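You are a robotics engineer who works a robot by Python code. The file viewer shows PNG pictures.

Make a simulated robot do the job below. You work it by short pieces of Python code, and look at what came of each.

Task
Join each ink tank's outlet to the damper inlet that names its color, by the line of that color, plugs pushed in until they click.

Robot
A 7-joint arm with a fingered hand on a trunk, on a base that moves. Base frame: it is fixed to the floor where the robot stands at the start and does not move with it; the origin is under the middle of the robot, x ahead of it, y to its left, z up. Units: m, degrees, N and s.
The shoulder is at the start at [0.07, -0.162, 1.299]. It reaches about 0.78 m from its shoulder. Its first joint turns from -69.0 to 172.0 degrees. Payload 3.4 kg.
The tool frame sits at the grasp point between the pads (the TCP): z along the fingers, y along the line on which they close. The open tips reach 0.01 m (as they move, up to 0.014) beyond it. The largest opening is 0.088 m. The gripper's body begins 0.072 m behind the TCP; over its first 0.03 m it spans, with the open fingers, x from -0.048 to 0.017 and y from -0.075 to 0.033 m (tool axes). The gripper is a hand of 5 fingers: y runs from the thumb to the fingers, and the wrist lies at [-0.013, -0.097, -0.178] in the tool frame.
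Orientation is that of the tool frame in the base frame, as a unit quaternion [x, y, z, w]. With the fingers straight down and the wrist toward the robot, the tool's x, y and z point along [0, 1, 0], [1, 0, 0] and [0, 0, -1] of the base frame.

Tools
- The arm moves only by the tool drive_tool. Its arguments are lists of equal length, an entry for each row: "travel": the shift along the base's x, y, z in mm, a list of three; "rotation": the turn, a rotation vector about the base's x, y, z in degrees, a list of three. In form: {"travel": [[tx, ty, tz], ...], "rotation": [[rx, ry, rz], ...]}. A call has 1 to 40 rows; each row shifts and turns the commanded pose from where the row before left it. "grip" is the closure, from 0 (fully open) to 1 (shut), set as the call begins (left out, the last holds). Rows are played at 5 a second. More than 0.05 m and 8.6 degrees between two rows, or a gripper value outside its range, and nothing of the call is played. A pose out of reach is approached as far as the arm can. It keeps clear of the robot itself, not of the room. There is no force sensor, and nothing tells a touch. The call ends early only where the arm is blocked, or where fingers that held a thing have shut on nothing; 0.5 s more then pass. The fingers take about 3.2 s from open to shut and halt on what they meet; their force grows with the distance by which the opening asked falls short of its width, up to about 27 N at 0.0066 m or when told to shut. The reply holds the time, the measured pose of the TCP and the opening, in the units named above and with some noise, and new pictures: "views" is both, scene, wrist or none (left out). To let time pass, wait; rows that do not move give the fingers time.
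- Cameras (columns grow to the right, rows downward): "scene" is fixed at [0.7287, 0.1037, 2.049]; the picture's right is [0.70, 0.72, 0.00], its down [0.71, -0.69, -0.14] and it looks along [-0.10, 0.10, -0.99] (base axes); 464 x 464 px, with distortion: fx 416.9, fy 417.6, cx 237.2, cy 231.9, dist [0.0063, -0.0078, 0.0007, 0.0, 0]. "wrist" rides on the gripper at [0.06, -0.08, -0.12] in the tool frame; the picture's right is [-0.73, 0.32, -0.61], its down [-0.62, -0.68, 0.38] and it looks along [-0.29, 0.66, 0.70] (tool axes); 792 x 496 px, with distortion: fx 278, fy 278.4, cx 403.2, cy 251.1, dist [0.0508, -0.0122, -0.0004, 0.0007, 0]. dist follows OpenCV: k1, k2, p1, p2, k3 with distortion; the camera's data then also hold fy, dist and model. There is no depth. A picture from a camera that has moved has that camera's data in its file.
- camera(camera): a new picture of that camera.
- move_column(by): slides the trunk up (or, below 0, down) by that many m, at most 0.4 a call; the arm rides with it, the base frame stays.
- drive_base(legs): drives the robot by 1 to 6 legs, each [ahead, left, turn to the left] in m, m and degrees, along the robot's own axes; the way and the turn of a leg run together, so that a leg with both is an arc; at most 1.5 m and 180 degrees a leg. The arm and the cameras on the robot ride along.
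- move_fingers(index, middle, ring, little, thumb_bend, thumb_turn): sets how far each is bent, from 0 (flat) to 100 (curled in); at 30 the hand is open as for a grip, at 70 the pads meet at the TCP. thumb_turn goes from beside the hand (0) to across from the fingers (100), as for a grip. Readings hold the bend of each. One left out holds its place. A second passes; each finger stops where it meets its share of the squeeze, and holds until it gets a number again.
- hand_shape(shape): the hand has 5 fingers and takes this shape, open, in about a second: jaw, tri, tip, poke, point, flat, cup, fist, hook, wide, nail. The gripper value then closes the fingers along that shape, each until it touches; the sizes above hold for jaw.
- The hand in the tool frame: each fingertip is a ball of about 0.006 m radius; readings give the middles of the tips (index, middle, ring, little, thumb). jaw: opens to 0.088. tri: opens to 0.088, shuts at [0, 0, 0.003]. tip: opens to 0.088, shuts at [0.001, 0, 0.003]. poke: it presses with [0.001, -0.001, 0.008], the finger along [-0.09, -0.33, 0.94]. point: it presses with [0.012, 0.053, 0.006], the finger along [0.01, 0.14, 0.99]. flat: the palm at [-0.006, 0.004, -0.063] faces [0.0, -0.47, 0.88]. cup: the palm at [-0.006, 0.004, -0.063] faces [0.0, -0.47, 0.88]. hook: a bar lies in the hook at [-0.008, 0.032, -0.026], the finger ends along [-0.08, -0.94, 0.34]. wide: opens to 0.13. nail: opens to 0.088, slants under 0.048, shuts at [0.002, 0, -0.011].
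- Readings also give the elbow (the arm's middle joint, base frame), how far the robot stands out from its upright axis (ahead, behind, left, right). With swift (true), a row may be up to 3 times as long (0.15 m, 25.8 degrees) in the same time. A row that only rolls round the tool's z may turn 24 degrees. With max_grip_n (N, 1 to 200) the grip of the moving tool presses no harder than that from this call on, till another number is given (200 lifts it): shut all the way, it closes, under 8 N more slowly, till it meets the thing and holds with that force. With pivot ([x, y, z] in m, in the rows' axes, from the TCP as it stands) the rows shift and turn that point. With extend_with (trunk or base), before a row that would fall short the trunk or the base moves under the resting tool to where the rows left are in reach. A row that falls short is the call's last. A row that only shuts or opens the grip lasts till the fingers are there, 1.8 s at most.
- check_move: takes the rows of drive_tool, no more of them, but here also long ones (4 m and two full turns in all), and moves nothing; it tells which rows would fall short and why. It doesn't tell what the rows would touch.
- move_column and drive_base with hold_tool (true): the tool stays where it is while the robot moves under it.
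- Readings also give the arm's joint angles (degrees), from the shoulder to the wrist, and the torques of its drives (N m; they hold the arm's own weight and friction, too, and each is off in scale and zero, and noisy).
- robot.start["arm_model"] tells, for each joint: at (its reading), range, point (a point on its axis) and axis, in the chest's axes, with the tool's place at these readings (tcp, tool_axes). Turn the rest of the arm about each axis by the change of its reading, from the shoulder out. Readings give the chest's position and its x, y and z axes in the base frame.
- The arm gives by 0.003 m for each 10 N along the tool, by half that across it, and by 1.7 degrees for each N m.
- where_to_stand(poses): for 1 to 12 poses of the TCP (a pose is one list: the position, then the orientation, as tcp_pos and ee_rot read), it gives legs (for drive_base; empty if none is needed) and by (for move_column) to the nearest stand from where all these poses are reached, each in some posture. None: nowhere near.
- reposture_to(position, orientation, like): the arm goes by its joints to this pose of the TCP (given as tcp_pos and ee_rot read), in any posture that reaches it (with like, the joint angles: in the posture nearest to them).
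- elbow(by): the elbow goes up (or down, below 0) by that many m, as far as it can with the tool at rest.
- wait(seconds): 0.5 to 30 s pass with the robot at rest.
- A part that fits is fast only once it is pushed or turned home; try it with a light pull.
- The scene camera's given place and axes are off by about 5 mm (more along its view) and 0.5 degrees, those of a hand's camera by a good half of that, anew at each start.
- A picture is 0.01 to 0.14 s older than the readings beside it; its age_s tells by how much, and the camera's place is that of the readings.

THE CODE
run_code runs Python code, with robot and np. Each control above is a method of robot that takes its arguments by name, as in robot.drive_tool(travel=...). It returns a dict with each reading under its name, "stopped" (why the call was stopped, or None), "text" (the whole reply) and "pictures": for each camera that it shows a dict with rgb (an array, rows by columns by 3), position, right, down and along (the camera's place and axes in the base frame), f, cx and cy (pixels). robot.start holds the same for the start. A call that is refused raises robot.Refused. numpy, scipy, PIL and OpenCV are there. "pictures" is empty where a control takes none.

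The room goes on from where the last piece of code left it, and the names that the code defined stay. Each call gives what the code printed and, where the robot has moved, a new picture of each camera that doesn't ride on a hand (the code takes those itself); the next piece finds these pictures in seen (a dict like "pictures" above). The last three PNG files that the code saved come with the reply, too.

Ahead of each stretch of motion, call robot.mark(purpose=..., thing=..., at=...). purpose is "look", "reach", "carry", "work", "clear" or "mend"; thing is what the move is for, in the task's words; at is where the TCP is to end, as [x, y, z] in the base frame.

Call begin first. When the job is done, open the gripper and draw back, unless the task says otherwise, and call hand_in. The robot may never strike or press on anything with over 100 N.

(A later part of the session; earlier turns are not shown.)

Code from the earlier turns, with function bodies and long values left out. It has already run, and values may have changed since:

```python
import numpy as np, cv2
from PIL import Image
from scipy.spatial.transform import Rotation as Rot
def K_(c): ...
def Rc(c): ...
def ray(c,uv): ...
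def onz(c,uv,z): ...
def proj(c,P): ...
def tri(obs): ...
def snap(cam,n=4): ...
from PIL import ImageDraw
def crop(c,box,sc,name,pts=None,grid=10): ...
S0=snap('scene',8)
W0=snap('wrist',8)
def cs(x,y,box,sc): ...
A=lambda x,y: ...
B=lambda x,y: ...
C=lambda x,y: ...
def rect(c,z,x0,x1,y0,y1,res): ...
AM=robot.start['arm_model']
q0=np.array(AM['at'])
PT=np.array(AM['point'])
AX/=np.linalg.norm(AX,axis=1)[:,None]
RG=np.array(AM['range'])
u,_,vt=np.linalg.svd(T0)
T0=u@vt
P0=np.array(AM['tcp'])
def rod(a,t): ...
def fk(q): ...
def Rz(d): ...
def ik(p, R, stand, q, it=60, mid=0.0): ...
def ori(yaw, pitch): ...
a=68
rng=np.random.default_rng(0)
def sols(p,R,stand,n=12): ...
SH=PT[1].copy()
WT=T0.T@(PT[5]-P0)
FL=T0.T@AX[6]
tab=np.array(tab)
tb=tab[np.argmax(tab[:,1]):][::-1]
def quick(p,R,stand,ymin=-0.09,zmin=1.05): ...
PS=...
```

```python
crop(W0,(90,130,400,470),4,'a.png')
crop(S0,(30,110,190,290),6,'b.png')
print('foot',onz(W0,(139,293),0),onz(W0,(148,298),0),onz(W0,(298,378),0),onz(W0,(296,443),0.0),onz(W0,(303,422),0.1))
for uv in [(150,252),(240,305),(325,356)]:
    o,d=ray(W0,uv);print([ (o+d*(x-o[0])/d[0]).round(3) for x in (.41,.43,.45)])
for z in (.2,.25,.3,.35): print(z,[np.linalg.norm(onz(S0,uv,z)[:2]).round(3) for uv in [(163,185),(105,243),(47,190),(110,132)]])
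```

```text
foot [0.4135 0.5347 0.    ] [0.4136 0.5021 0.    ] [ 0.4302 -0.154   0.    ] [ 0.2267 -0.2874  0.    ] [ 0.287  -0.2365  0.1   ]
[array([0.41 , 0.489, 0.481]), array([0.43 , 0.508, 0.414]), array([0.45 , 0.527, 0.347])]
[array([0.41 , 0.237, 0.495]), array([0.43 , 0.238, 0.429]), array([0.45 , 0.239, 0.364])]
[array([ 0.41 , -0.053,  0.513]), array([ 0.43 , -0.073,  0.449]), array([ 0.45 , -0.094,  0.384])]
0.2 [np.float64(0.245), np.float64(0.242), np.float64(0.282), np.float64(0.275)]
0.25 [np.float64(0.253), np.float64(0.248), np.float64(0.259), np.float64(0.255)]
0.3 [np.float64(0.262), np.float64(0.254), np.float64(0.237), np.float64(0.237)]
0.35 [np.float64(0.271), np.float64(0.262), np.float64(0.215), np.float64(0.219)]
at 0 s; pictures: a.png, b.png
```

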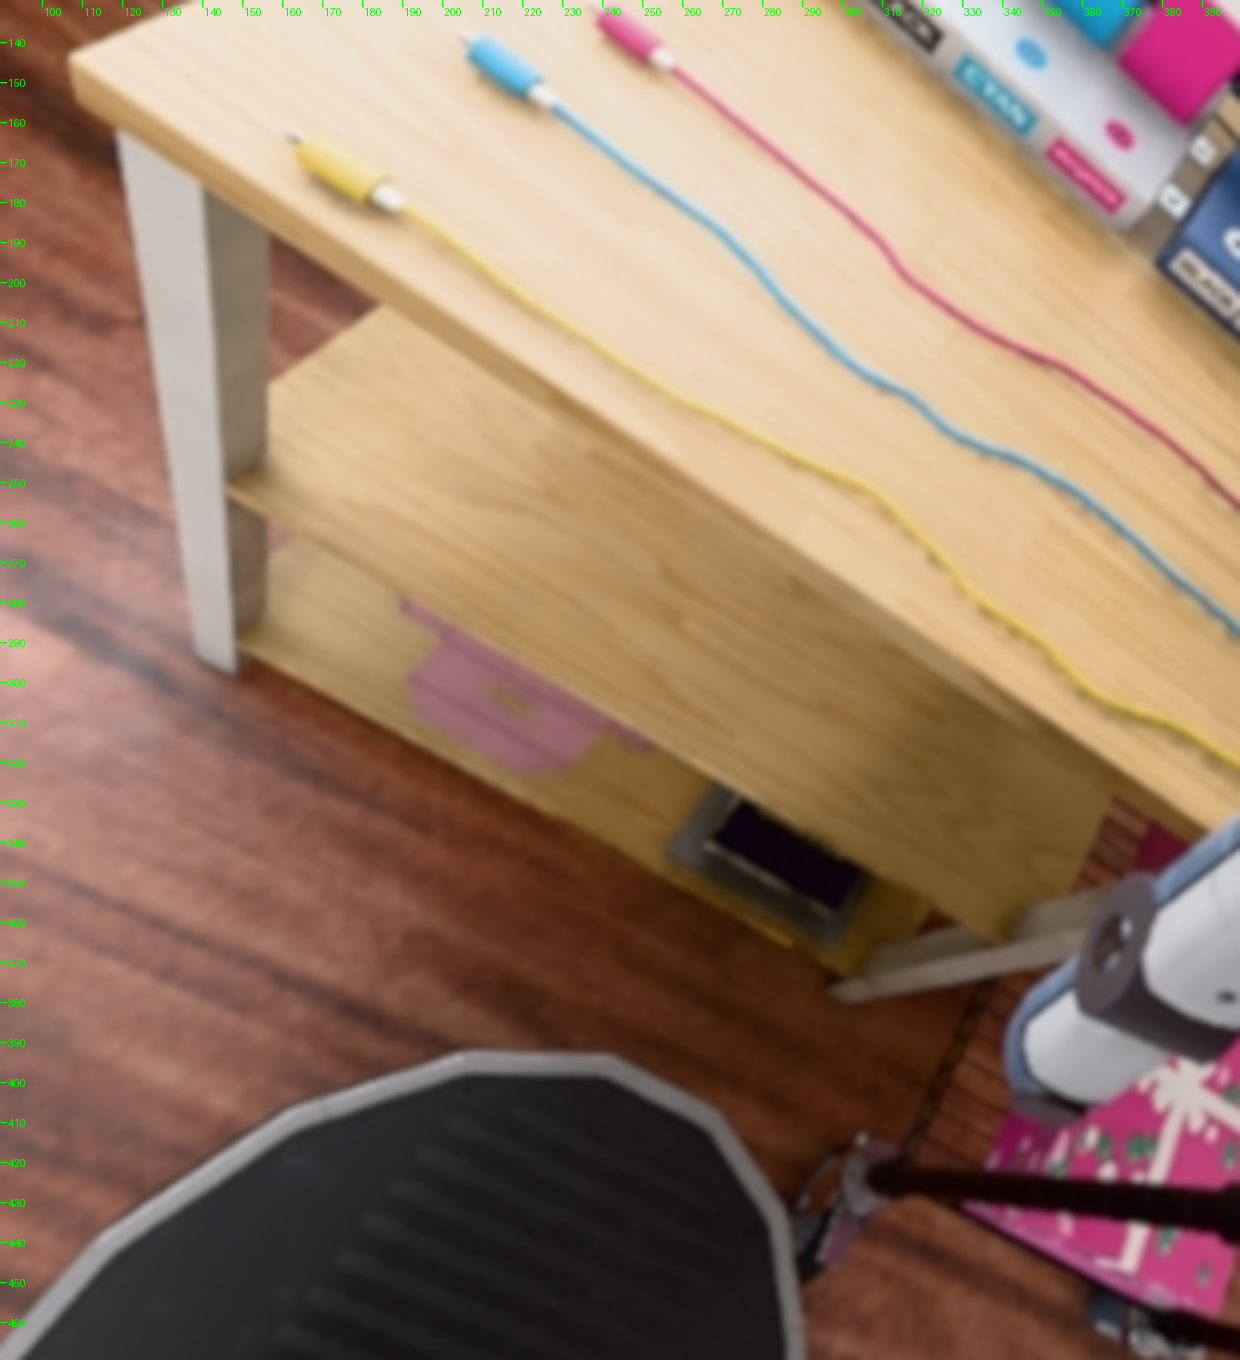

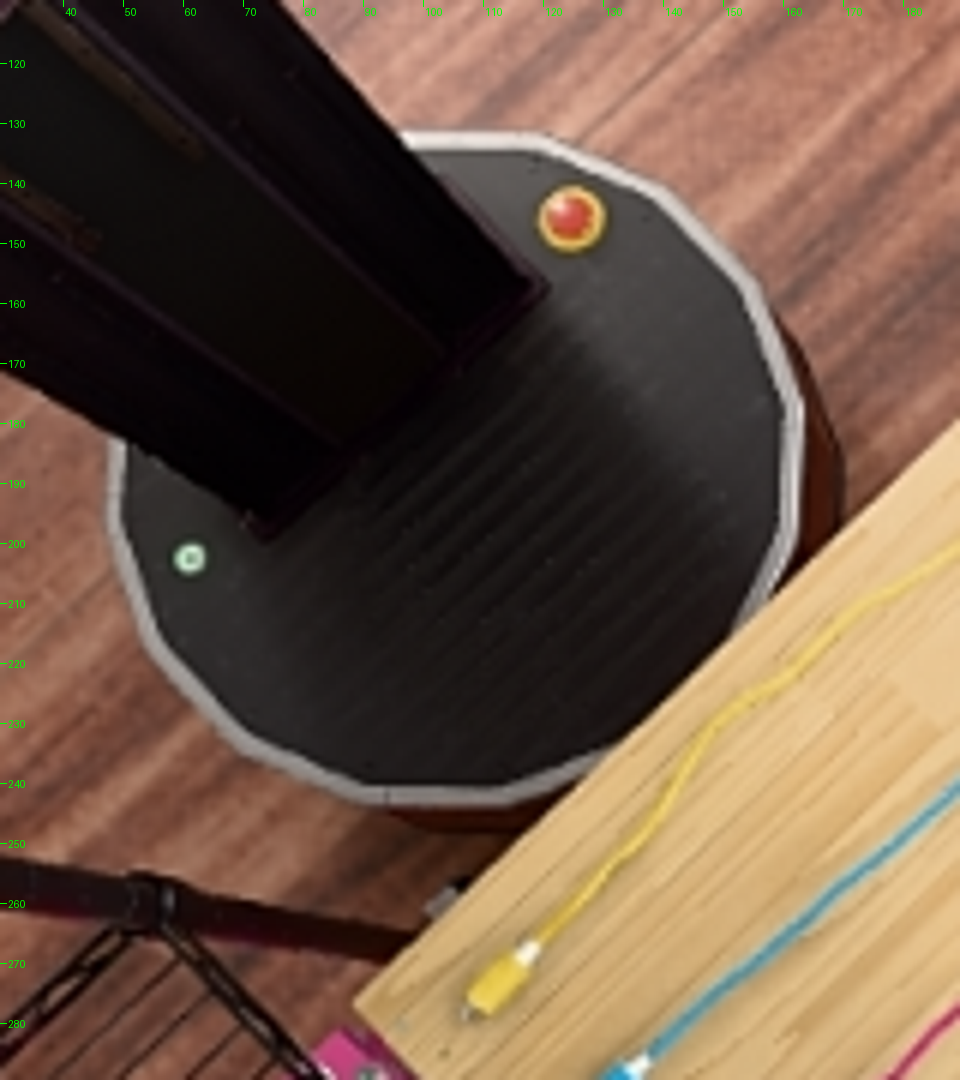

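```python
r=robot.check_move(travel=[[300,0,-200]],rotation=[[0,0,0]]);print(r['text']);print([k for k in r])
st1=(0.14,0.06,50,1.17)
for nm,p,R in [('K2',(.93,-.125,.877),ori(0,0)),('K2b',(.93,-.125,.877),ori(-10,10)),('K2c',(.93,-.125,.877),ori(0,15)),('K2up',(.93,-.125,.98),ori(-10,10)),('mid',(.62,.15,1.05),ori(20,0))]:
    print(nm,quick(p,R,st1,zmin=1.0),np.linalg.norm(np.array(p)+R@WT-np.array([st1[0],st1[1],st1[3]])-Rz(50)@SH),'cam',np.array(p)+R@np.array([.06,-.08,-.12]))
    for q,pts in sols(p,R,st1): print('  ',q.round(0),pts[3].round(2))
```

```text
every row is in reach
fingertips at the last pose, as now bent (base frame): [[0.564, 0.174, 1.077], [0.565, 0.16, 1.076], [0.565, 0.146, 1.079], [0.563, 0.133, 1.095], [0.465, 0.169, 1.078]]
['stopped', 'text', 'every row is in reach', 'fingertips at the last pose, as now bent (base frame)', 'pictures']
K2 (np.float64(22.03198276622287), np.float64(170.0)) 0.5568559884661952 cam [ 0.85  -0.065  0.997]
   [  45.   80.  -63.   39.  -86.   37. -171.] [ 0.58 -0.13  1.12]
   [ 79.  48. 114.  39. 112.  47. 128.] [ 0.61 -0.01  1.12]
   [ 41.  80. -57.  39.  91. -38.   9.] [ 0.58 -0.13  1.12]
   [ 23.  74. -17.  39.  72. -46.   7.] [ 0.57 -0.13  1.1 ]
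K2b (np.float64(22.210815121037097), np.float64(175.0)) 0.5558757173993095 cam [ 0.8579 -0.0734  1.0056]
   [  38.   81.  -57.   40.  -81.   34. -161.] [ 0.58 -0.14  1.12]
   [  25.   79.  -37.   40.  -89.   38. -161.] [ 0.57 -0.14  1.11]
   [ 16.  75. -12.  40.  76. -44.  18.] [ 0.57 -0.14  1.09]
   [ 60.  46.  89.  40. -33. -60. -30.] [ 0.6  -0.02  1.07]
   [ 36.  81. -55.  40.  98. -35.  19.] [ 0.58 -0.14  1.12]
K2c (np.float64(180.57257987818667), 0) 0.5725798781866638 cam [ 0.85   -0.0981  1.0084]
   [ 51.  60.  71.  16.  -2. -58. -31.] [ 0.59 -0.09  1.09]
   [  64.   69. -142.    8. -160.  -45.  -32.] [ 0.59 -0.09  1.09]
   [ 66.  60. 120.  16. 121.  54. 140.] [ 0.6  -0.08  1.1 ]
   [ 38.  70. -15.  16.  88. -49. -19.] [ 0.59 -0.1   1.1 ]
K2up (np.float64(27.12328752245922), np.float64(175.0)) 0.5430071324043777 cam [ 0.8579 -0.0734  1.1086]
   [  66.   89.  -70.   49.  -93.   49. -155.] [ 0.57 -0.16  1.17]
   [  20.   89.  -22.   49.  -95.   50. -155.] [ 0.56 -0.16  1.16]
   [-17.  93.   5.  49.  95. -45.  25.] [ 0.57 -0.16  1.18]
   [  9.  87.  -7.  49.  81. -52.  24.] [ 0.56 -0.16  1.16]
   [-51. 123. -45.  49.  43.  31. 148.] [ 0.6  -0.06  1.25]
   [104.  47. 109.  49.  97.  51. 137.] [ 0.62 -0.    1.21]
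mid (np.float64(14.353287243089797), np.float64(180.0)) 0.2506613117573479 cam [0.5243 0.179  1.17  ]
   [  -1.  121.   -1.  140. -112.   62.  -85.] [ 0.53 -0.14  1.33]
   [ -1. 124.  -3. 140.  68. -59.  96.] [ 0.53 -0.13  1.34]
   [140. -23. 127. 140. 114.  44.  82.] [0.36 0.23 1.38]
at 0 s; pictures: scene
```

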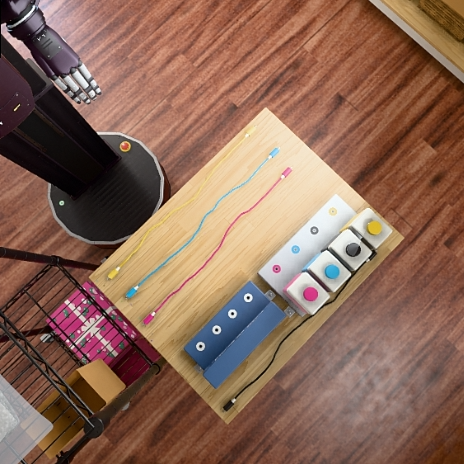

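```python
LOG=[]
def show(r,full=False):
    global last
    last=r;LOG.append(r)
    if full: print(r['text'])
    else: print({k:r.get(k) for k in ('stopped','time_s','tcp_pos','finger_gap','joint angles','elbow','chest position')})
robot.mark(purpose='reach',thing='right plug of the black line',at=[0.93,-0.125,0.877])
r=robot.drive_base(legs=[[0.113,0.0,50]]);show(r,True)
W1=snap('wrist');Image.fromarray(W1['rgb']).save('w.png')
S1=snap('scene');crop(S1,(0,0,200,200),5,'a.png',pts=proj(S1,W1['position']))
```

```text
time_s: 2.5
tcp_pos: [0.1104, 0.3213, 1.2784]
ee_rot: [0.343, 0.94, -0.001, 0.0]
finger_gap: 0.0875
shape: jaw
bend: [30.0, 30.0, 30.0, 30.0, 30.0, 97.0]
fingertips: [[0.0059, 0.0485, 0.0014], [-0.0092, 0.0496, 0.0026], [-0.0228, 0.0493, 0.0], [-0.0358, 0.0474, -0.0164], [-0.0002, -0.0499, 0.0016]]
joint angles: [151.9, -12.4, -83.4, 114.6, -67.4, 80.8, -53.4]
joint torques: [4.97, 7.08, 2.95, -3.14, -0.42, 0.36, -0.09]
elbow: [0.2851, 0.1595, 1.561]
trunk travel left (down, up): [-0.785, 0.155]
robot x, y, heading: [0.1005, 0.0466, 49.9]
stands out: [0.28, 0.261, 0.261, 0.261]
chest position: [0.1012, 0.0483, 1.2991]
chest axes: [[0.6453, 0.7639, -0.0012], [-0.7639, 0.6453, -0.0001], [0.0007, 0.0009, 1.0]]
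at 2 s; pictures: scene, w.png, a.png
```

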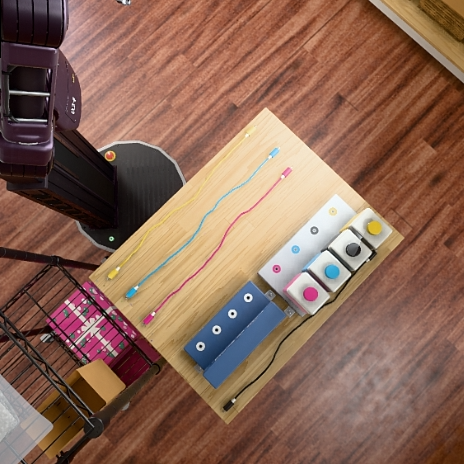

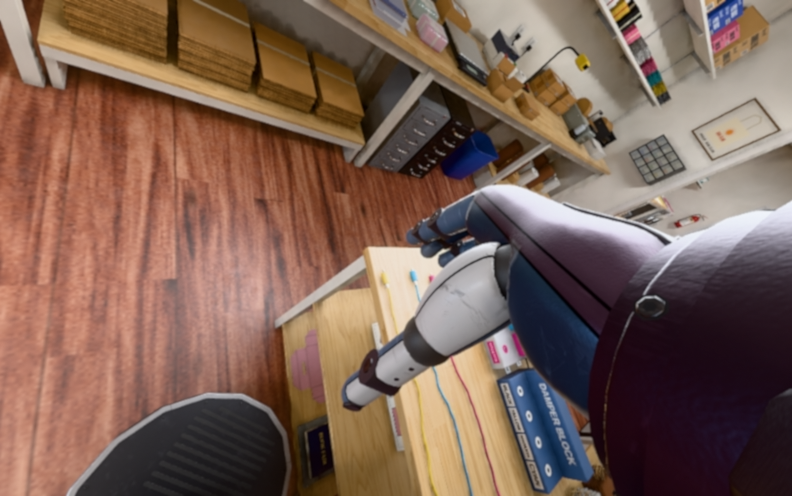

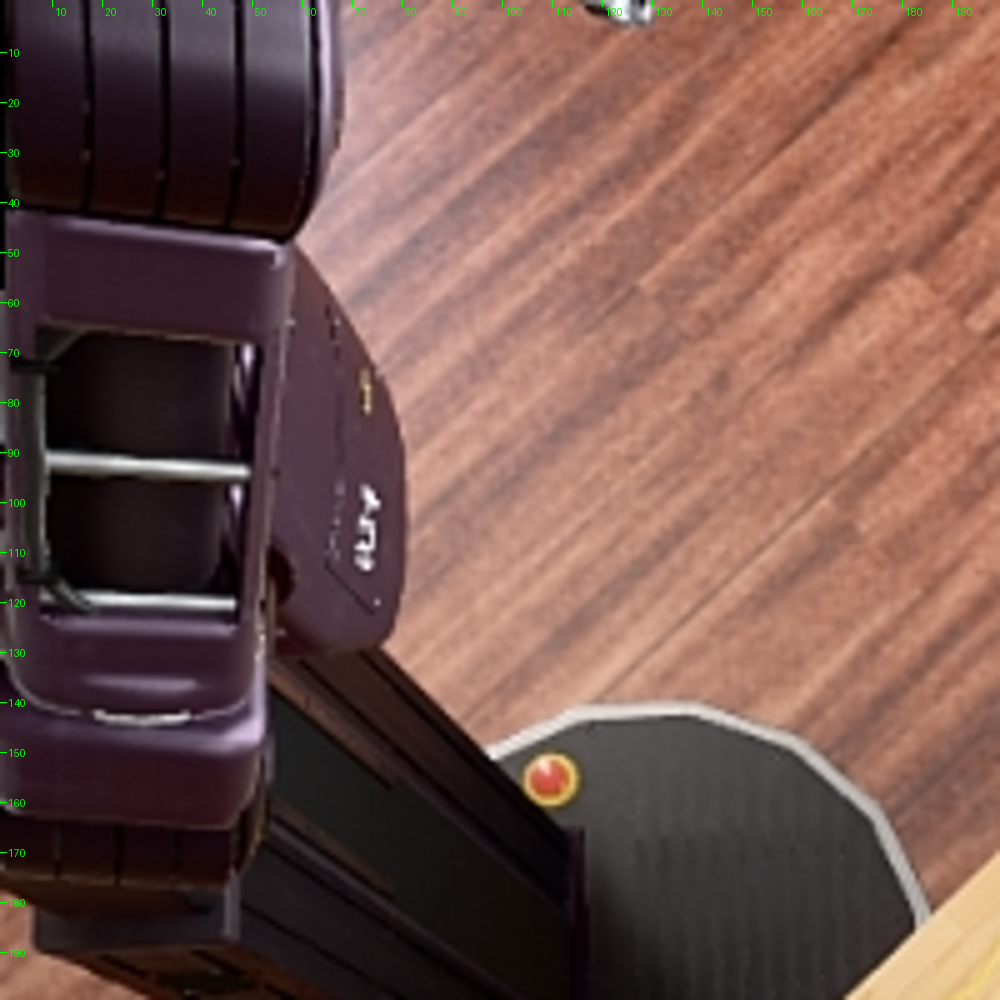

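```python
def plane(c,O,U,V,nu,nv,res):
    O,U,V=map(np.array,(O,U,V));vv,uu=np.meshgrid(np.arange(nv),np.arange(nu),indexing='ij')
    P=O+res*(uu.ravel()[:,None]*U+vv.ravel()[:,None]*V)
    uv=proj(c,P).reshape(nv,nu,2).astype(np.float32)
    return Image.fromarray(cv2.remap(c['rgb'],uv[...,0],uv[...,1],cv2.INTER_CUBIC))
plane(W1,(.734,.19,.93),(0,-1,0),(0,0,-1),1100,260,.0003).save('a.png')
crop(W1,(260,230,620,496),4,'b.png')
for uv in [(283,330),(288,400),(294,470)]: print([onz(W1,uv,z).round(3) for z in (.1,.15,.2)])
for uv in [(150,290),(220,328),(290,366)]: print([onz(W0,uv,z).round(3) for z in (.1,.15,.2)])
def jpath(qa,qb,stand,n=11):
    B=Rz(stand[2]);o=np.array([stand[0],stand[1],stand[3]])
    for t in np.linspace(0,1,n):
        q=qa+(qb-qa)*t;p,R,pts,_=fk(q);print('%.1f'%t,(B@p+o).round(2),'E',(B@pts[3]+o).round(2),'W',(B@pts[5]+o).round(2),'z',(B@R[:,2]).round(1))
for seed in ([70,70,-80,70,-90,50,-150],[70,70,-80,70,90,-50,20]):
    q,e,pts=ik((.85,0,1.08),ori(0,0),st1,seed);print(q,e);jpath(q0,q,st1)
```

```text
[array([0.416, 0.483, 0.1  ]), array([0.4  , 0.476, 0.15 ]), array([0.385, 0.469, 0.2  ])]
[array([0.416, 0.209, 0.1  ]), array([0.4  , 0.212, 0.15 ]), array([0.385, 0.216, 0.2  ])]
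[array([ 0.42 , -0.027,  0.1  ]), array([ 0.405, -0.014,  0.15 ]), array([ 0.389, -0.001,  0.2  ])]
[array([0.418, 0.498, 0.1  ]), array([0.407, 0.488, 0.15 ]), array([0.396, 0.478, 0.2  ])]
[array([0.423, 0.239, 0.1  ]), array([0.412, 0.239, 0.15 ]), array([0.401, 0.239, 0.2  ])]
[array([ 0.432, -0.07 ,  0.1  ]), array([ 0.42 , -0.059,  0.15 ]), array([ 0.409, -0.047,  0.2  ])]
[  89.7598   90.9225  -72.0257   87.1175 -116.9258   81.     -136.0258] 0.0005062997328136147
0.0 [0.15 0.33 1.15] E [0.32 0.17 1.43] W [0.1  0.25 1.33] z [-0. -0. -1.]
0.1 [0.18 0.37 1.2 ] E [0.39 0.17 1.43] W [0.15 0.27 1.38] z [-0.1  0.1 -1. ]
0.2 [0.23 0.4  1.25] E [0.45 0.15 1.41] W [0.22 0.28 1.42] z [-0.2  0.2 -1. ]
0.3 [0.3  0.42 1.28] E [0.5  0.13 1.38] W [0.3  0.29 1.44] z [-0.3  0.2 -0.9]
0.4 [0.39 0.43 1.29] E [0.55 0.1  1.35] W [0.39 0.29 1.44] z [-0.3  0.3 -0.9]
0.5 [0.5  0.41 1.28] E [0.58 0.06 1.31] W [0.48 0.27 1.43] z [-0.3  0.4 -0.9]
0.6 [0.6  0.38 1.26] E [0.6  0.02 1.27] W [0.56 0.24 1.4 ] z [-0.2  0.4 -0.9]
0.7 [0.69 0.32 1.21] E [ 0.61 -0.02  1.23] W [0.64 0.2  1.37] z [-0.2  0.4 -0.9]
0.8 [0.77 0.24 1.16] E [ 0.61 -0.07  1.21] W [0.69 0.14 1.33] z [-0.1  0.3 -0.9]
0.9 [0.83 0.13 1.12] E [ 0.59 -0.12  1.19] W [0.73 0.07 1.29] z [-0.   0.2 -1. ]
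1.0 [0.85 0.   1.08] E [ 0.56 -0.17  1.18] W [ 0.75 -0.01  1.26] z [ 0.  0. -1.]
[ 89.056   90.9206 -71.3441  87.1086  63.0885 -81.      43.9705] 0.0004529245926676329
0.0 [0.15 0.33 1.15] E [0.32 0.17 1.43] W [0.1  0.25 1.33] z [-0. -0. -1.]
0.1 [0.1  0.33 1.19] E [0.39 0.17 1.43] W [0.15 0.27 1.38] z [-0.6 -0.  -0.8]
0.2 [0.09 0.35 1.28] E [0.45 0.15 1.41] W [0.22 0.28 1.42] z [-0.9  0.1 -0.3]
0.3 [0.13 0.39 1.39] E [0.5  0.13 1.38] W [0.3  0.29 1.44] z [-0.9  0.3  0.2]
0.4 [0.25 0.42 1.48] E [0.55 0.1  1.34] W [0.39 0.29 1.44] z [-0.5  0.6  0.6]
0.5 [0.42 0.44 1.52] E [0.58 0.07 1.31] W [0.48 0.27 1.43] z [0.1 0.7 0.7]
0.6 [0.6  0.42 1.49] E [0.6  0.02 1.27] W [0.57 0.25 1.4 ] z [0.6 0.7 0.4]
0.7 [0.76 0.36 1.4 ] E [ 0.61 -0.02  1.23] W [0.64 0.2  1.37] z [ 0.9  0.5 -0.1]
0.8 [0.86 0.25 1.28] E [ 0.61 -0.07  1.2 ] W [0.7  0.14 1.32] z [ 0.8  0.2 -0.6]
0.9 [0.89 0.12 1.17] E [ 0.59 -0.12  1.19] W [0.73 0.07 1.29] z [ 0.4  0.  -0.9]
1.0 [0.85 0.   1.08] E [ 0.56 -0.17  1.18] W [ 0.75 -0.01  1.26] z [ 0.  0. -1.]
at 2 s; pictures: a.png, b.png
```

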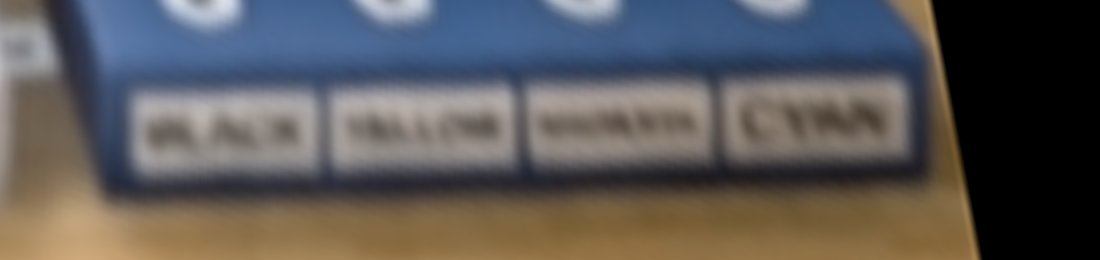

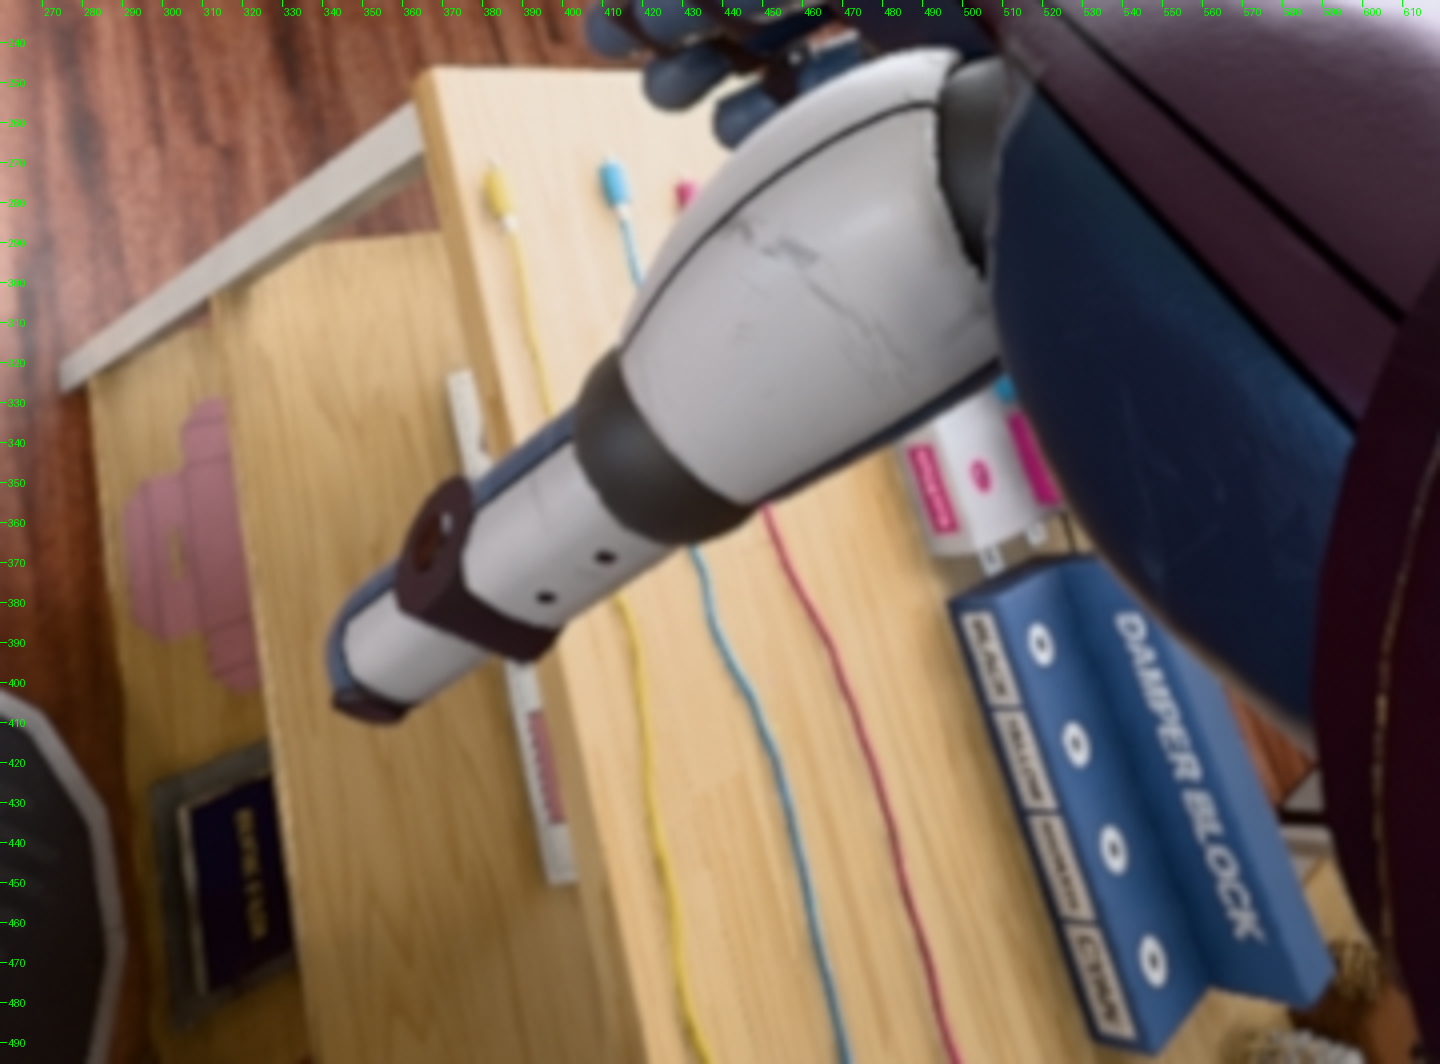

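```python
r=robot.drive_base(legs=[[0.036,-0.023,0]]);show(r)
def stand():
    c=last['chest position'];ax=last['chest axes'][0];return (c[0],c[1],np.degrees(np.arctan2(ax[1],ax[0])),c[2])
st=stand();print(st)
for seed in ([25,70,5,40,50,-52,10],[40,60,40,40,15,-60,0],[45,70,-20,40,60,-50,0]):
    q,e,pts=ik((.925,-.125,1.02),ori(-8,8),st,seed);print(q,e);jpath(q0,q,st)
```

```text
{'stopped': None, 'time_s': 3.9, 'tcp_pos': [0.1531, 0.3315, 1.2783], 'finger_gap': 0.0875, 'joint angles': [151.9, -12.4, -83.4, 114.7, -67.4, 80.8, -53.4], 'elbow': [0.3244, 0.1733, 1.5603], 'chest position': [0.1429, 0.0591, 1.2983]}
(0.1429, 0.0591, np.float64(49.782146448726415), 1.2983)
[  8.379   69.33    14.0882  46.9801  57.5222 -54.0303  16.5629] 0.0001334169329789112
0.0 [0.15 0.33 1.28] E [0.33 0.17 1.56] W [0.1  0.25 1.46] z [-0. -0. -1.]
0.1 [0.07 0.32 1.35] E [0.4  0.19 1.53] W [0.15 0.27 1.53] z [-0.7 -0.1 -0.7]
0.2 [0.07 0.34 1.48] E [0.47 0.2  1.48] W [0.25 0.3  1.57] z [-1.  -0.1 -0.1]
0.3 [0.18 0.38 1.61] E [0.53 0.2  1.41] W [0.37 0.33 1.58] z [-0.8  0.1  0.6]
0.4 [0.38 0.44 1.66] E [0.57 0.18 1.34] W [0.5  0.34 1.53] z [-0.2  0.4  0.9]
0.5 [0.62 0.46 1.61] E [0.59 0.14 1.27] W [0.63 0.32 1.46] z [0.4 0.6 0.7]
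0.6 [0.82 0.41 1.46] E [0.6  0.08 1.22] W [0.73 0.26 1.36] z [0.8 0.5 0.2]
0.7 [0.95 0.3  1.28] E [0.6  0.02 1.18] W [0.79 0.17 1.27] z [ 0.9  0.3 -0.4]
0.8 [0.99 0.14 1.13] E [ 0.59 -0.05  1.17] W [0.82 0.06 1.21] z [ 0.6  0.2 -0.8]
0.9 [ 0.97 -0.01  1.04] E [ 0.57 -0.1   1.17] W [ 0.83 -0.05  1.18] z [ 0.3  0.1 -0.9]
1.0 [ 0.92 -0.12  1.02] E [ 0.56 -0.15  1.2 ] W [ 0.82 -0.15  1.19] z [ 0.   0.1 -1. ]
[ 27.7226  53.0568  46.0615  46.9212  19.386  -67.7554  -3.0423] 3.830323871545708e-05
0.0 [0.15 0.33 1.28] E [0.33 0.17 1.56] W [0.1  0.25 1.46] z [-0. -0. -1.]
0.1 [0.05 0.31 1.36] E [0.39 0.19 1.54] W [0.14 0.26 1.53] z [-0.7 -0.1 -0.7]
0.2 [0.03 0.31 1.51] E [0.45 0.2  1.5 ] W [0.22 0.27 1.6 ] z [-1.  -0.2 -0.1]
0.3 [0.14 0.32 1.68] E [0.5  0.2  1.45] W [0.33 0.28 1.63] z [-0.8 -0.1  0.6]
0.4 [0.35 0.34 1.77] E [0.54 0.19 1.39] W [0.47 0.29 1.62] z [-0.2 -0.   1. ]
0.5 [0.6  0.34 1.75] E [0.58 0.17 1.32] W [0.6  0.27 1.56] z [0.4 0.1 0.9]
0.6 [0.83 0.3  1.63] E [0.59 0.13 1.27] W [0.71 0.23 1.48] z [0.9 0.1 0.4]
0.7 [0.98 0.21 1.43] E [0.6  0.08 1.22] W [0.79 0.16 1.38] z [ 1.  -0.  -0.2]
0.8 [1.02 0.09 1.24] E [0.6  0.03 1.18] W [0.83 0.06 1.3 ] z [ 0.8 -0.1 -0.7]
0.9 [ 0.99 -0.03  1.1 ] E [ 0.59 -0.03  1.16] W [ 0.84 -0.04  1.23] z [ 0.4 -0.  -0.9]
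1.0 [ 0.92 -0.12  1.02] E [ 0.57 -0.09  1.16] W [ 0.82 -0.15  1.19] z [ 0.   0.1 -1. ]
[  7.2444  79.469  -10.8758  47.0059  78.862  -42.9359  22.507 ] 0.0001544945602375031
0.0 [0.15 0.33 1.28] E [0.33 0.17 1.56] W [0.1  0.25 1.46] z [-0. -0. -1.]
0.1 [0.09 0.32 1.34] E [0.41 0.19 1.53] W [0.16 0.28 1.52] z [-0.7 -0.1 -0.7]
0.2 [0.09 0.35 1.45] E [0.48 0.2  1.48] W [0.26 0.32 1.56] z [-1.  -0.1 -0.1]
0.3 [0.19 0.41 1.56] E [0.54 0.19 1.41] W [0.39 0.35 1.55] z [-0.8  0.2  0.5]
0.4 [0.38 0.47 1.6 ] E [0.58 0.16 1.34] W [0.52 0.36 1.49] z [-0.3  0.6  0.8]
0.5 [0.61 0.49 1.53] E [0.6  0.11 1.27] W [0.63 0.33 1.41] z [0.4 0.7 0.6]
0.6 [0.8  0.44 1.38] E [0.61 0.05 1.22] W [0.73 0.27 1.31] z [0.7 0.7 0.1]
0.7 [0.92 0.32 1.22] E [ 0.6  -0.01  1.19] W [0.79 0.17 1.23] z [ 0.8  0.5 -0.5]
0.8 [0.97 0.16 1.09] E [ 0.59 -0.07  1.18] W [0.82 0.06 1.17] z [ 0.5  0.2 -0.8]
0.9 [ 0.96 -0.    1.02] E [ 0.57 -0.13  1.2 ] W [ 0.82 -0.06  1.16] z [ 0.2  0.1 -1. ]
1.0 [ 0.92 -0.13  1.02] E [ 0.57 -0.16  1.24] W [ 0.82 -0.15  1.19] z [ 0.   0.1 -1. ]
at 4 s; pictures: scene
```

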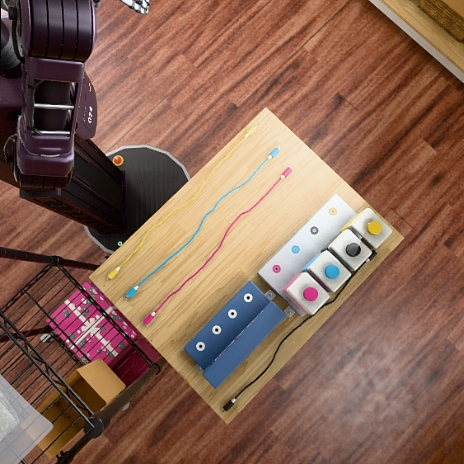

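```python
from scipy.optimize import minimize,least_squares
qg,e,pts=ik((.925,-.125,1.02),ori(-8,8),st,[25,58,35,45,30,-62,0]);print(qg,e,pts[3])
def seg(qa,qb,st,n=11):
    B=Rz(st[2]);o=np.array([st[0],st[1],st[3]]);P=[];E=[]
    for t in np.linspace(0,1,n):
        p,R,pts,_=fk(qa+(qb-qa)*t);P.append(B@p+o);E.append(B@pts[3]+o)
    P=np.array(P);d=P[-1]-P[0];s=np.clip((P-P[0])@d/(d@d),0,1)
    return np.linalg.norm(np.diff(P,axis=0),axis=1).sum(),np.linalg.norm(P-P[0]-np.outer(s,d),axis=1).max(),min(P[0,2],P[-1,2])-P[:,2].min(),np.array(E)[:,1].min(),np.linalg.norm(P[:,:2]-o[:2],axis=1).min(),P
def cost(q):
    A_=seg(q0,q,st);B_=seg(q,qg,st);c=A_[0]+B_[0]+0.002*(np.linalg.norm(q-q0)+np.linalg.norm(q-qg))
    for s in (A_,B_):
        c+=20*max(0,s[1]-.15)+20*max(0,s[2]-.02)+20*max(0,-.11-s[3])+20*max(0,.26-s[4])
        P=s[5];c+=10*np.maximum(0,1.2-P[P[:,1]>.05,2]).sum()
    return c+0.1*np.maximum(0,np.abs(q-RG.mean(1))-(RG[:,1]-RG[:,0])/2+8).sum()
res=minimize(cost,(q0+qg)/2,method='Nelder-Mead',options=dict(maxfev=1500,initial_simplex=(q0+qg)/2+np.r_[np.zeros((1,7)),25*np.eye(7)]))
qm=res.x;print(qm,res.fun,seg(q0,qm,st)[:5],seg(qm,qg,st)[:5]);jpath(q0,qm,st,6);jpath(qm,qg,st,11)
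```

```text
[ 21.5953  56.9992  37.6197  46.9005  29.9987 -65.1555   3.0989] 9.10240002137716e-06 [ 0.5666 -0.1059  1.1638]
[ 73.6554  67.3489 -96.0507  61.4323  67.3331  73.      56.6425] 3.0557052798048896 (np.float64(0.8028635830658662), np.float64(0.17424987975449716), np.float64(0.0), np.float64(-0.0629215610676392), np.float64(0.27349868372626585)) (np.float64(0.6294303630192033), np.float64(0.16448824101614432), np.float64(0.0), np.float64(-0.10591526903042663), np.float64(0.6953179793702416))
0.0 [0.15 0.33 1.28] E [0.33 0.17 1.56] W [0.1  0.25 1.46] z [-0. -0. -1.]
0.2 [0.17 0.34 1.33] E [0.44 0.18 1.52] W [0.23 0.33 1.52] z [-0.7 -0.  -0.7]
0.4 [0.24 0.37 1.39] E [0.54 0.16 1.45] W [0.4  0.38 1.51] z [-0.9  0.3 -0.2]
0.6 [0.39 0.41 1.41] E [0.6  0.11 1.37] W [0.59 0.36 1.41] z [-0.7  0.7  0. ]
0.8 [0.61 0.39 1.37] E [0.62 0.03 1.29] W [0.74 0.26 1.28] z [-0.4  0.9  0.1]
1.0 [0.81 0.25 1.28] E [ 0.61 -0.06  1.25] W [0.81 0.08 1.16] z [-0.   1.   0.1]
0.0 [0.81 0.25 1.28] E [ 0.61 -0.06  1.25] W [0.81 0.08 1.16] z [-0.   1.   0.1]
0.1 [0.85 0.26 1.28] E [ 0.61 -0.06  1.25] W [0.81 0.09 1.18] z [0.1 1.  0. ]
0.2 [0.89 0.26 1.28] E [ 0.61 -0.06  1.24] W [0.82 0.09 1.19] z [ 0.3  0.9 -0. ]
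0.3 [0.93 0.25 1.27] E [ 0.61 -0.06  1.23] W [0.83 0.08 1.21] z [ 0.5  0.9 -0.2]
0.4 [0.97 0.21 1.26] E [ 0.6  -0.06  1.22] W [0.83 0.07 1.22] z [ 0.6  0.7 -0.3]
0.5 [1.   0.17 1.23] E [ 0.6  -0.06  1.21] W [0.84 0.05 1.22] z [ 0.7  0.6 -0.4]
0.6 [1.02 0.11 1.2 ] E [ 0.6  -0.07  1.2 ] W [0.84 0.02 1.23] z [ 0.7  0.4 -0.6]
0.7 [1.02 0.05 1.16] E [ 0.59 -0.08  1.19] W [ 0.84 -0.02  1.23] z [ 0.6  0.3 -0.7]
0.8 [ 1.01 -0.01  1.11] E [ 0.58 -0.08  1.18] W [ 0.84 -0.06  1.22] z [ 0.5  0.2 -0.9]
0.9 [ 0.98 -0.07  1.06] E [ 0.58 -0.09  1.17] W [ 0.84 -0.1   1.21] z [ 0.3  0.1 -1. ]
1.0 [ 0.92 -0.12  1.02] E [ 0.57 -0.11  1.16] W [ 0.82 -0.15  1.19] z [ 0.   0.1 -1. ]
at 4 s; pictures: none, as the robot has not moved
```

```python
def quat(R): return [float(v) for v in Rot.from_matrix(R).as_quat()]
def fl(v): return [float(x) for x in v]
def wfk(q,st):
    p,R,pts,_=fk(q);B=Rz(st[2]);o=np.array([st[0],st[1],st[3]]);return B@p+o,B@R
p,R=wfk(qm,st)
r=robot.reposture_to(position=fl(p),orientation=quat(R),like=fl(qm));show(r)
if np.abs(np.array(r['joint angles'])-qm).max()<20:
    r=robot.reposture_to(position=[.925,-.125,1.02],orientation=quat(ori(-8,8)),like=fl(qg));show(r)
    r=robot.hand_shape(shape='tri');show(r,True)
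W2=snap('wrist');Image.fromarray(W2['rgb']).resize((1584,992),Image.BICUBIC).save('w.png')
S2=snap('scene');crop(S2,(60,250,320,464),5,'a.png',pts=proj(S2,W2['position']))
```

```text
Traceback (most recent call last):
  File "code13", line 7, in <module>
    r=robot.reposture_to(position=fl(p),orientation=quat(R),like=fl(qm));show(r)
Refused: it found no way there; nothing moved
at 4 s; pictures: scene
```

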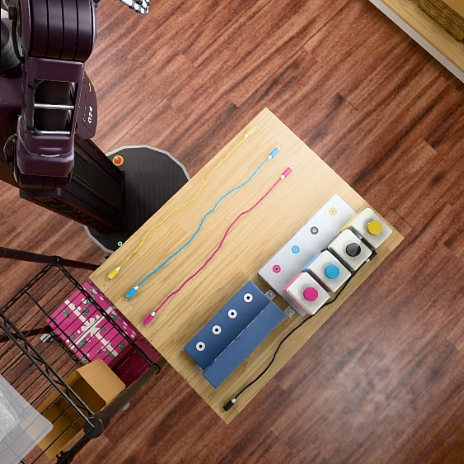

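```python
def cur(): return np.array(last['tcp_pos']),Rot.from_quat(last['ee_rot']).as_matrix()
def rows_from(poses,p=None,R=None):
    if p is None: p,R=cur()
    T=[];Q=[]
    for pp,RR in poses:
        T.append(fl((np.array(pp)-p)*1000));Q.append(fl(np.degrees(Rot.from_matrix(RR@R.T).as_rotvec())));p=np.array(pp);R=RR
    return dict(travel=T,rotation=Q)
ps=[wfk(q0+(qm-q0)*t,st) for t in np.linspace(0,1,13)[1:]]+[wfk(qm+(qg-qm)*t,st) for t in np.linspace(0,1,11)[1:]]
print(robot.check_move(**rows_from(ps))['text'])
print(robot.check_move(**rows_from(ps[:12]))['text'])
ps=[wfk(q0+(qg-q0)*t,st) for t in np.linspace(0,1,21)[1:]]
print(robot.check_move(**rows_from(ps))['text'])
print(robot.check_move(**rows_from([((.6,.3,1.15),ori(25,0)),((.925,-.125,1.02),ori(-8,8))]))['text'])
```

```text
would fall short: row 20, 21, 22 (row 20: joint 3, 5 at its end (1 is at the shoulder); short by 0.047 m and 9.0 degrees; another posture of the arm reaches the last pose; with extend_with the robot looks for a place from which the rows are in reach)
fingertips at the last pose, as now bent (base frame): [[0.972, -0.126, 1.019], [0.971, -0.14, 1.016], [0.969, -0.154, 1.017], [0.965, -0.169, 1.031], [0.873, -0.117, 1.019]]
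every row is in reach
fingertips at the last pose, as now bent (base frame): [[0.818, 0.243, 1.329], [0.832, 0.245, 1.327], [0.846, 0.244, 1.323], [0.858, 0.229, 1.315], [0.797, 0.255, 1.233]]
every row is in reach
fingertips at the last pose, as now bent (base frame): [[0.972, -0.126, 1.019], [0.971, -0.14, 1.016], [0.969, -0.154, 1.017], [0.965, -0.169, 1.031], [0.874, -0.118, 1.019]]
every row is in reach
fingertips at the last pose, as now bent (base frame): [[0.972, -0.126, 1.019], [0.971, -0.14, 1.016], [0.969, -0.154, 1.017], [0.965, -0.169, 1.031], [0.873, -0.117, 1.019]]
at 4 s; pictures: scene
```

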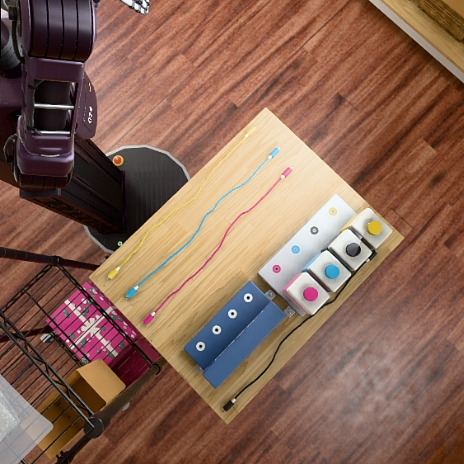

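```python
try:
    r=robot.reposture_to(position=[.925,-.125,1.02],orientation=quat(ori(-8,8)),like=fl(qg));show(r)
    r=robot.hand_shape(shape='tri');show(r,True)
    W2=snap('wrist');Image.fromarray(W2['rgb']).resize((1584,992),Image.BICUBIC).save('w.png')
    S2=snap('scene');crop(S2,(60,250,320,464),5,'a.png',pts=proj(S2,W2['position']))
except robot.Refused as e: print('refused',e)
```

```text
{'stopped': None, 'time_s': 11.9, 'tcp_pos': [0.9262, -0.1246, 1.0205], 'finger_gap': 0.0876, 'joint angles': [21.2, 56.5, 38.2, 48.4, 29.4, -65.8, 3.6], 'elbow': [0.5635, -0.1081, 1.1617], 'chest position': [0.1442, 0.0574, 1.299]}
time_s: 12.8
tcp_pos: [0.9262, -0.1245, 1.0204]
ee_rot: [0.753, 0.654, 0.053, -0.045]
finger_gap: 0.0864
shape: tri
bend: [31.0, 30.0, 93.0, 93.0, 30.0, 97.0]
fingertips: [[0.0072, 0.0491, 0.0014], [-0.0068, 0.0501, 0.003], [-0.0212, -0.0055, -0.0441], [-0.0304, -0.0061, -0.0483], [-0.0002, -0.0499, 0.0016]]
joint angles: [21.3, 56.5, 38.2, 48.3, 29.4, -65.8, 3.5]
joint torques: [6.14, 14.06, 2.25, 4.82, 0.09, 0.55, -0.09]
elbow: [0.5635, -0.1081, 1.1617]
trunk travel left (down, up): [-0.785, 0.155]
robot x, y, heading: [0.143, 0.0601, 49.9]
stands out: [0.408, 0.261, 0.261, 0.782]
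chest position: [0.1443, 0.0574, 1.299]
chest axes: [[0.6457, 0.7636, -0.0001], [-0.7636, 0.6457, 0.0028], [0.0022, -0.0018, 1.0]]
at 13 s; pictures: scene, w.png, a.png
```

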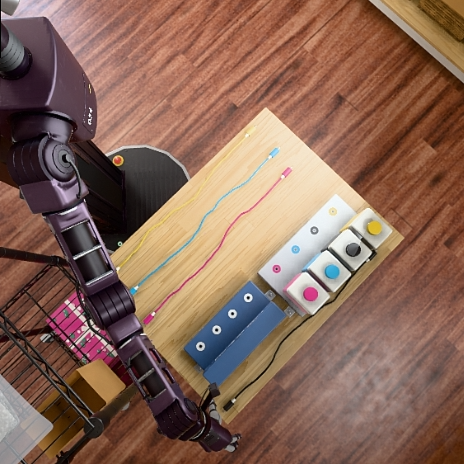

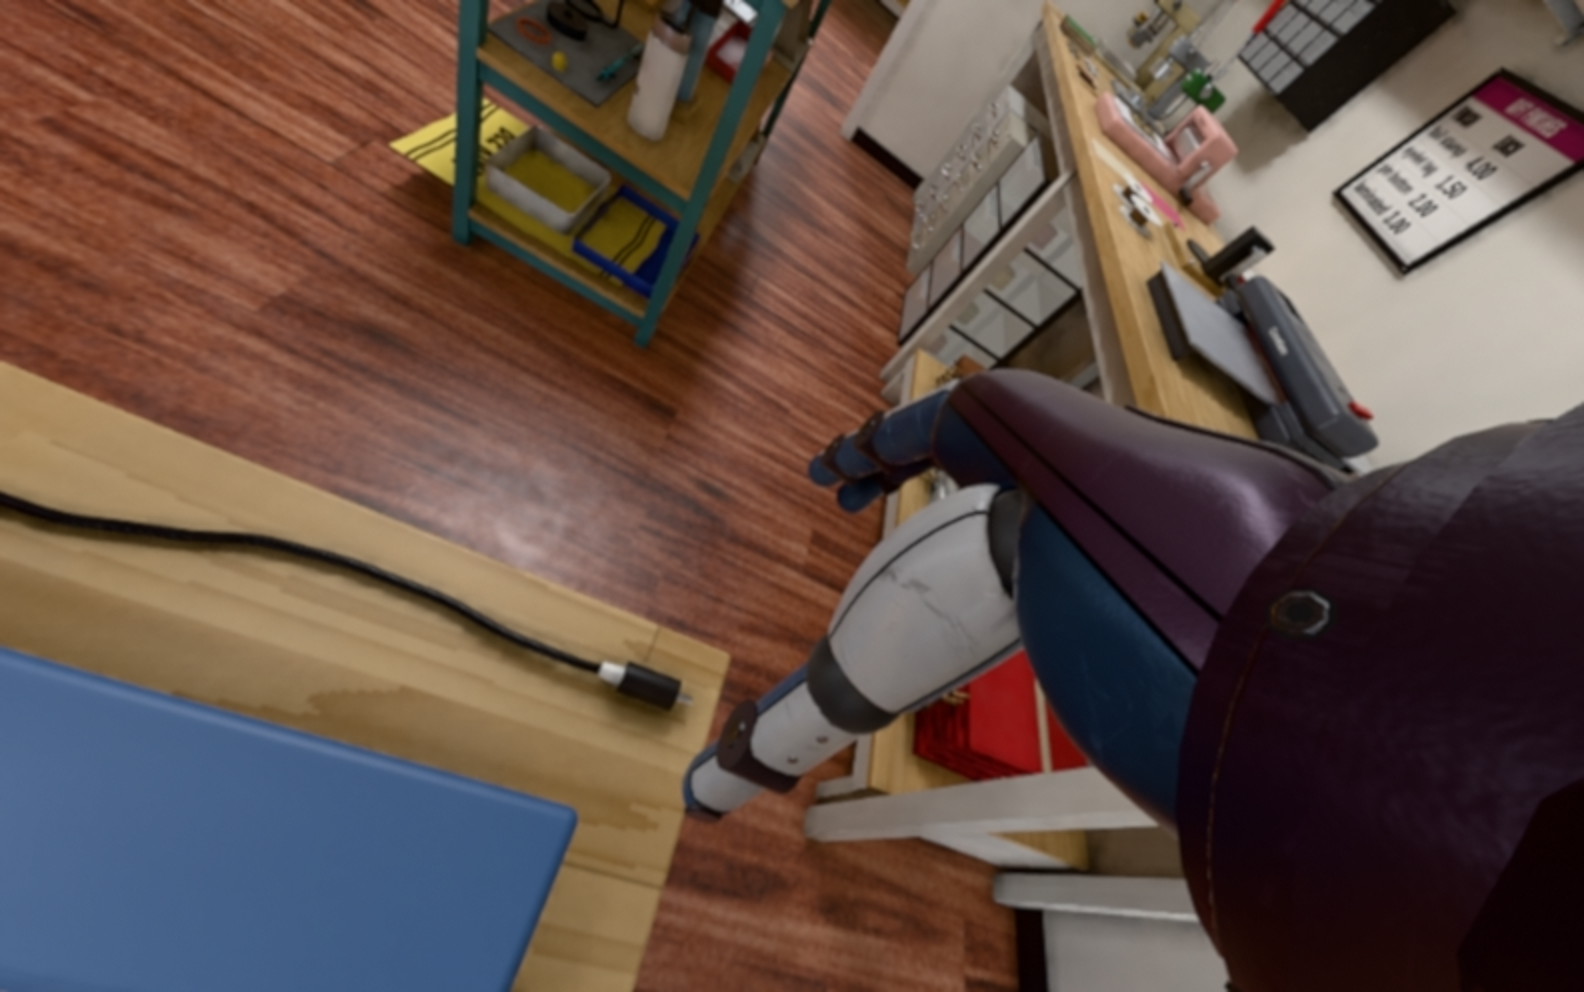

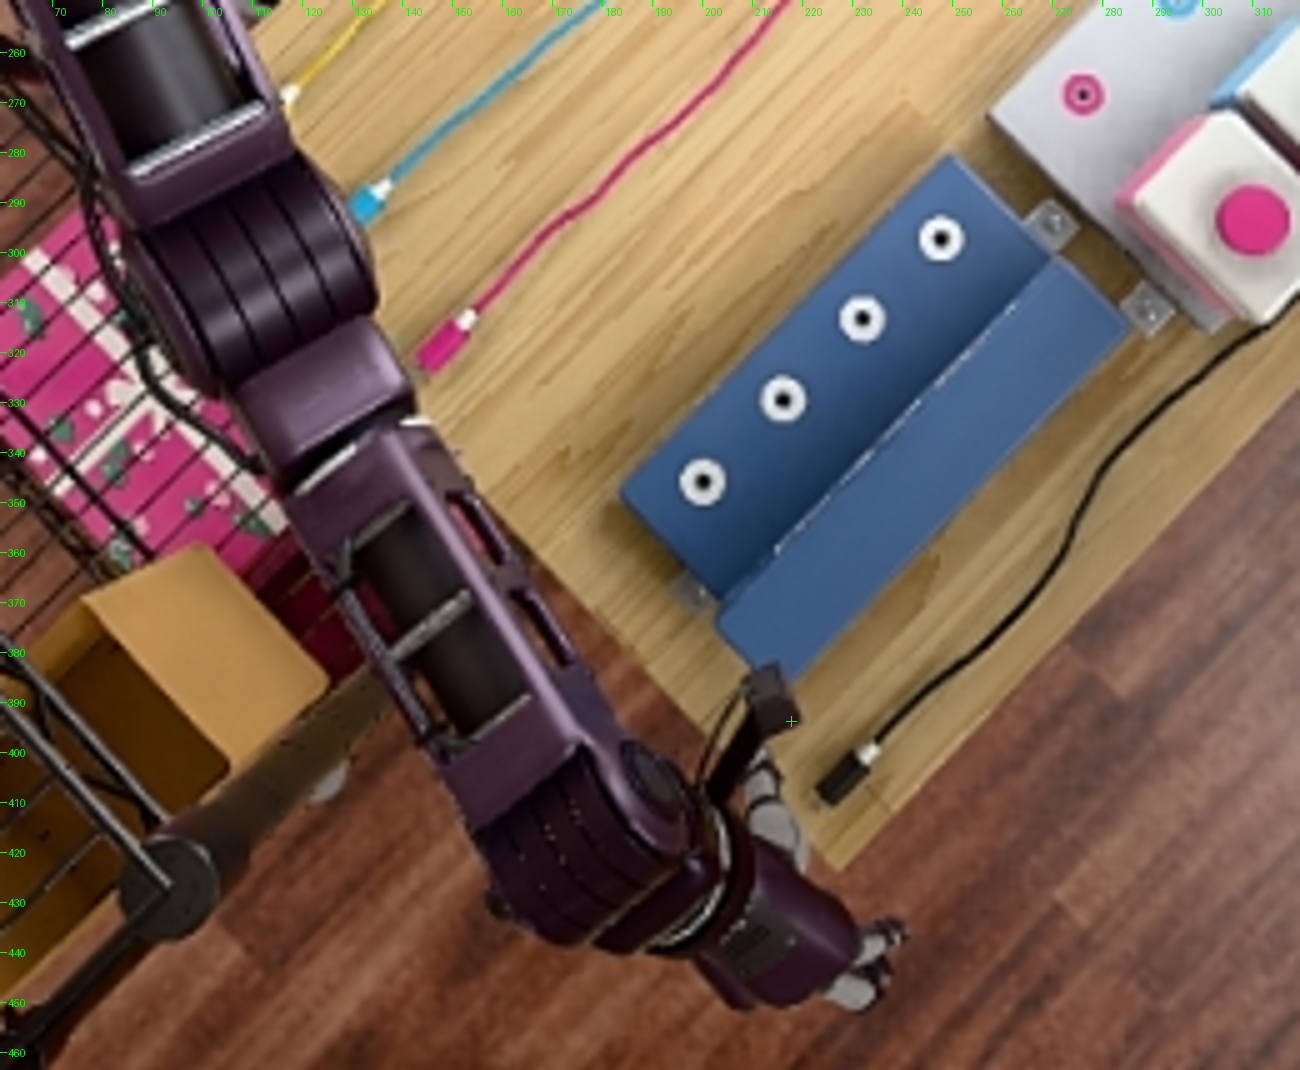

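```python
crop(W2,(270,310,380,420),10,'a.png')
crop(S0,(205,380,250,430),20,'b.png',grid=5)
def camtool(c,r=None):
    r=r or last;p=np.array(r['tcp_pos']);R=Rot.from_quat(r['ee_rot']).as_matrix()
    return R.T@(c['position']-p),Rc(c)@R
print(camtool(W2));print(camtool(W0,robot.start))
```

```text
(array([ 0.0594, -0.0803, -0.1203]), array([[-0.7257,  0.3241, -0.6069],
       [-0.6245, -0.6805,  0.3834],
       [-0.2887,  0.6572,  0.6962]]))
(array([ 0.0605, -0.0795, -0.1207]), array([[-0.7256,  0.3225, -0.6078],
       [-0.6238, -0.6811,  0.3834],
       [-0.2903,  0.6574,  0.6954]]))
at 13 s; pictures: a.png, b.png
```

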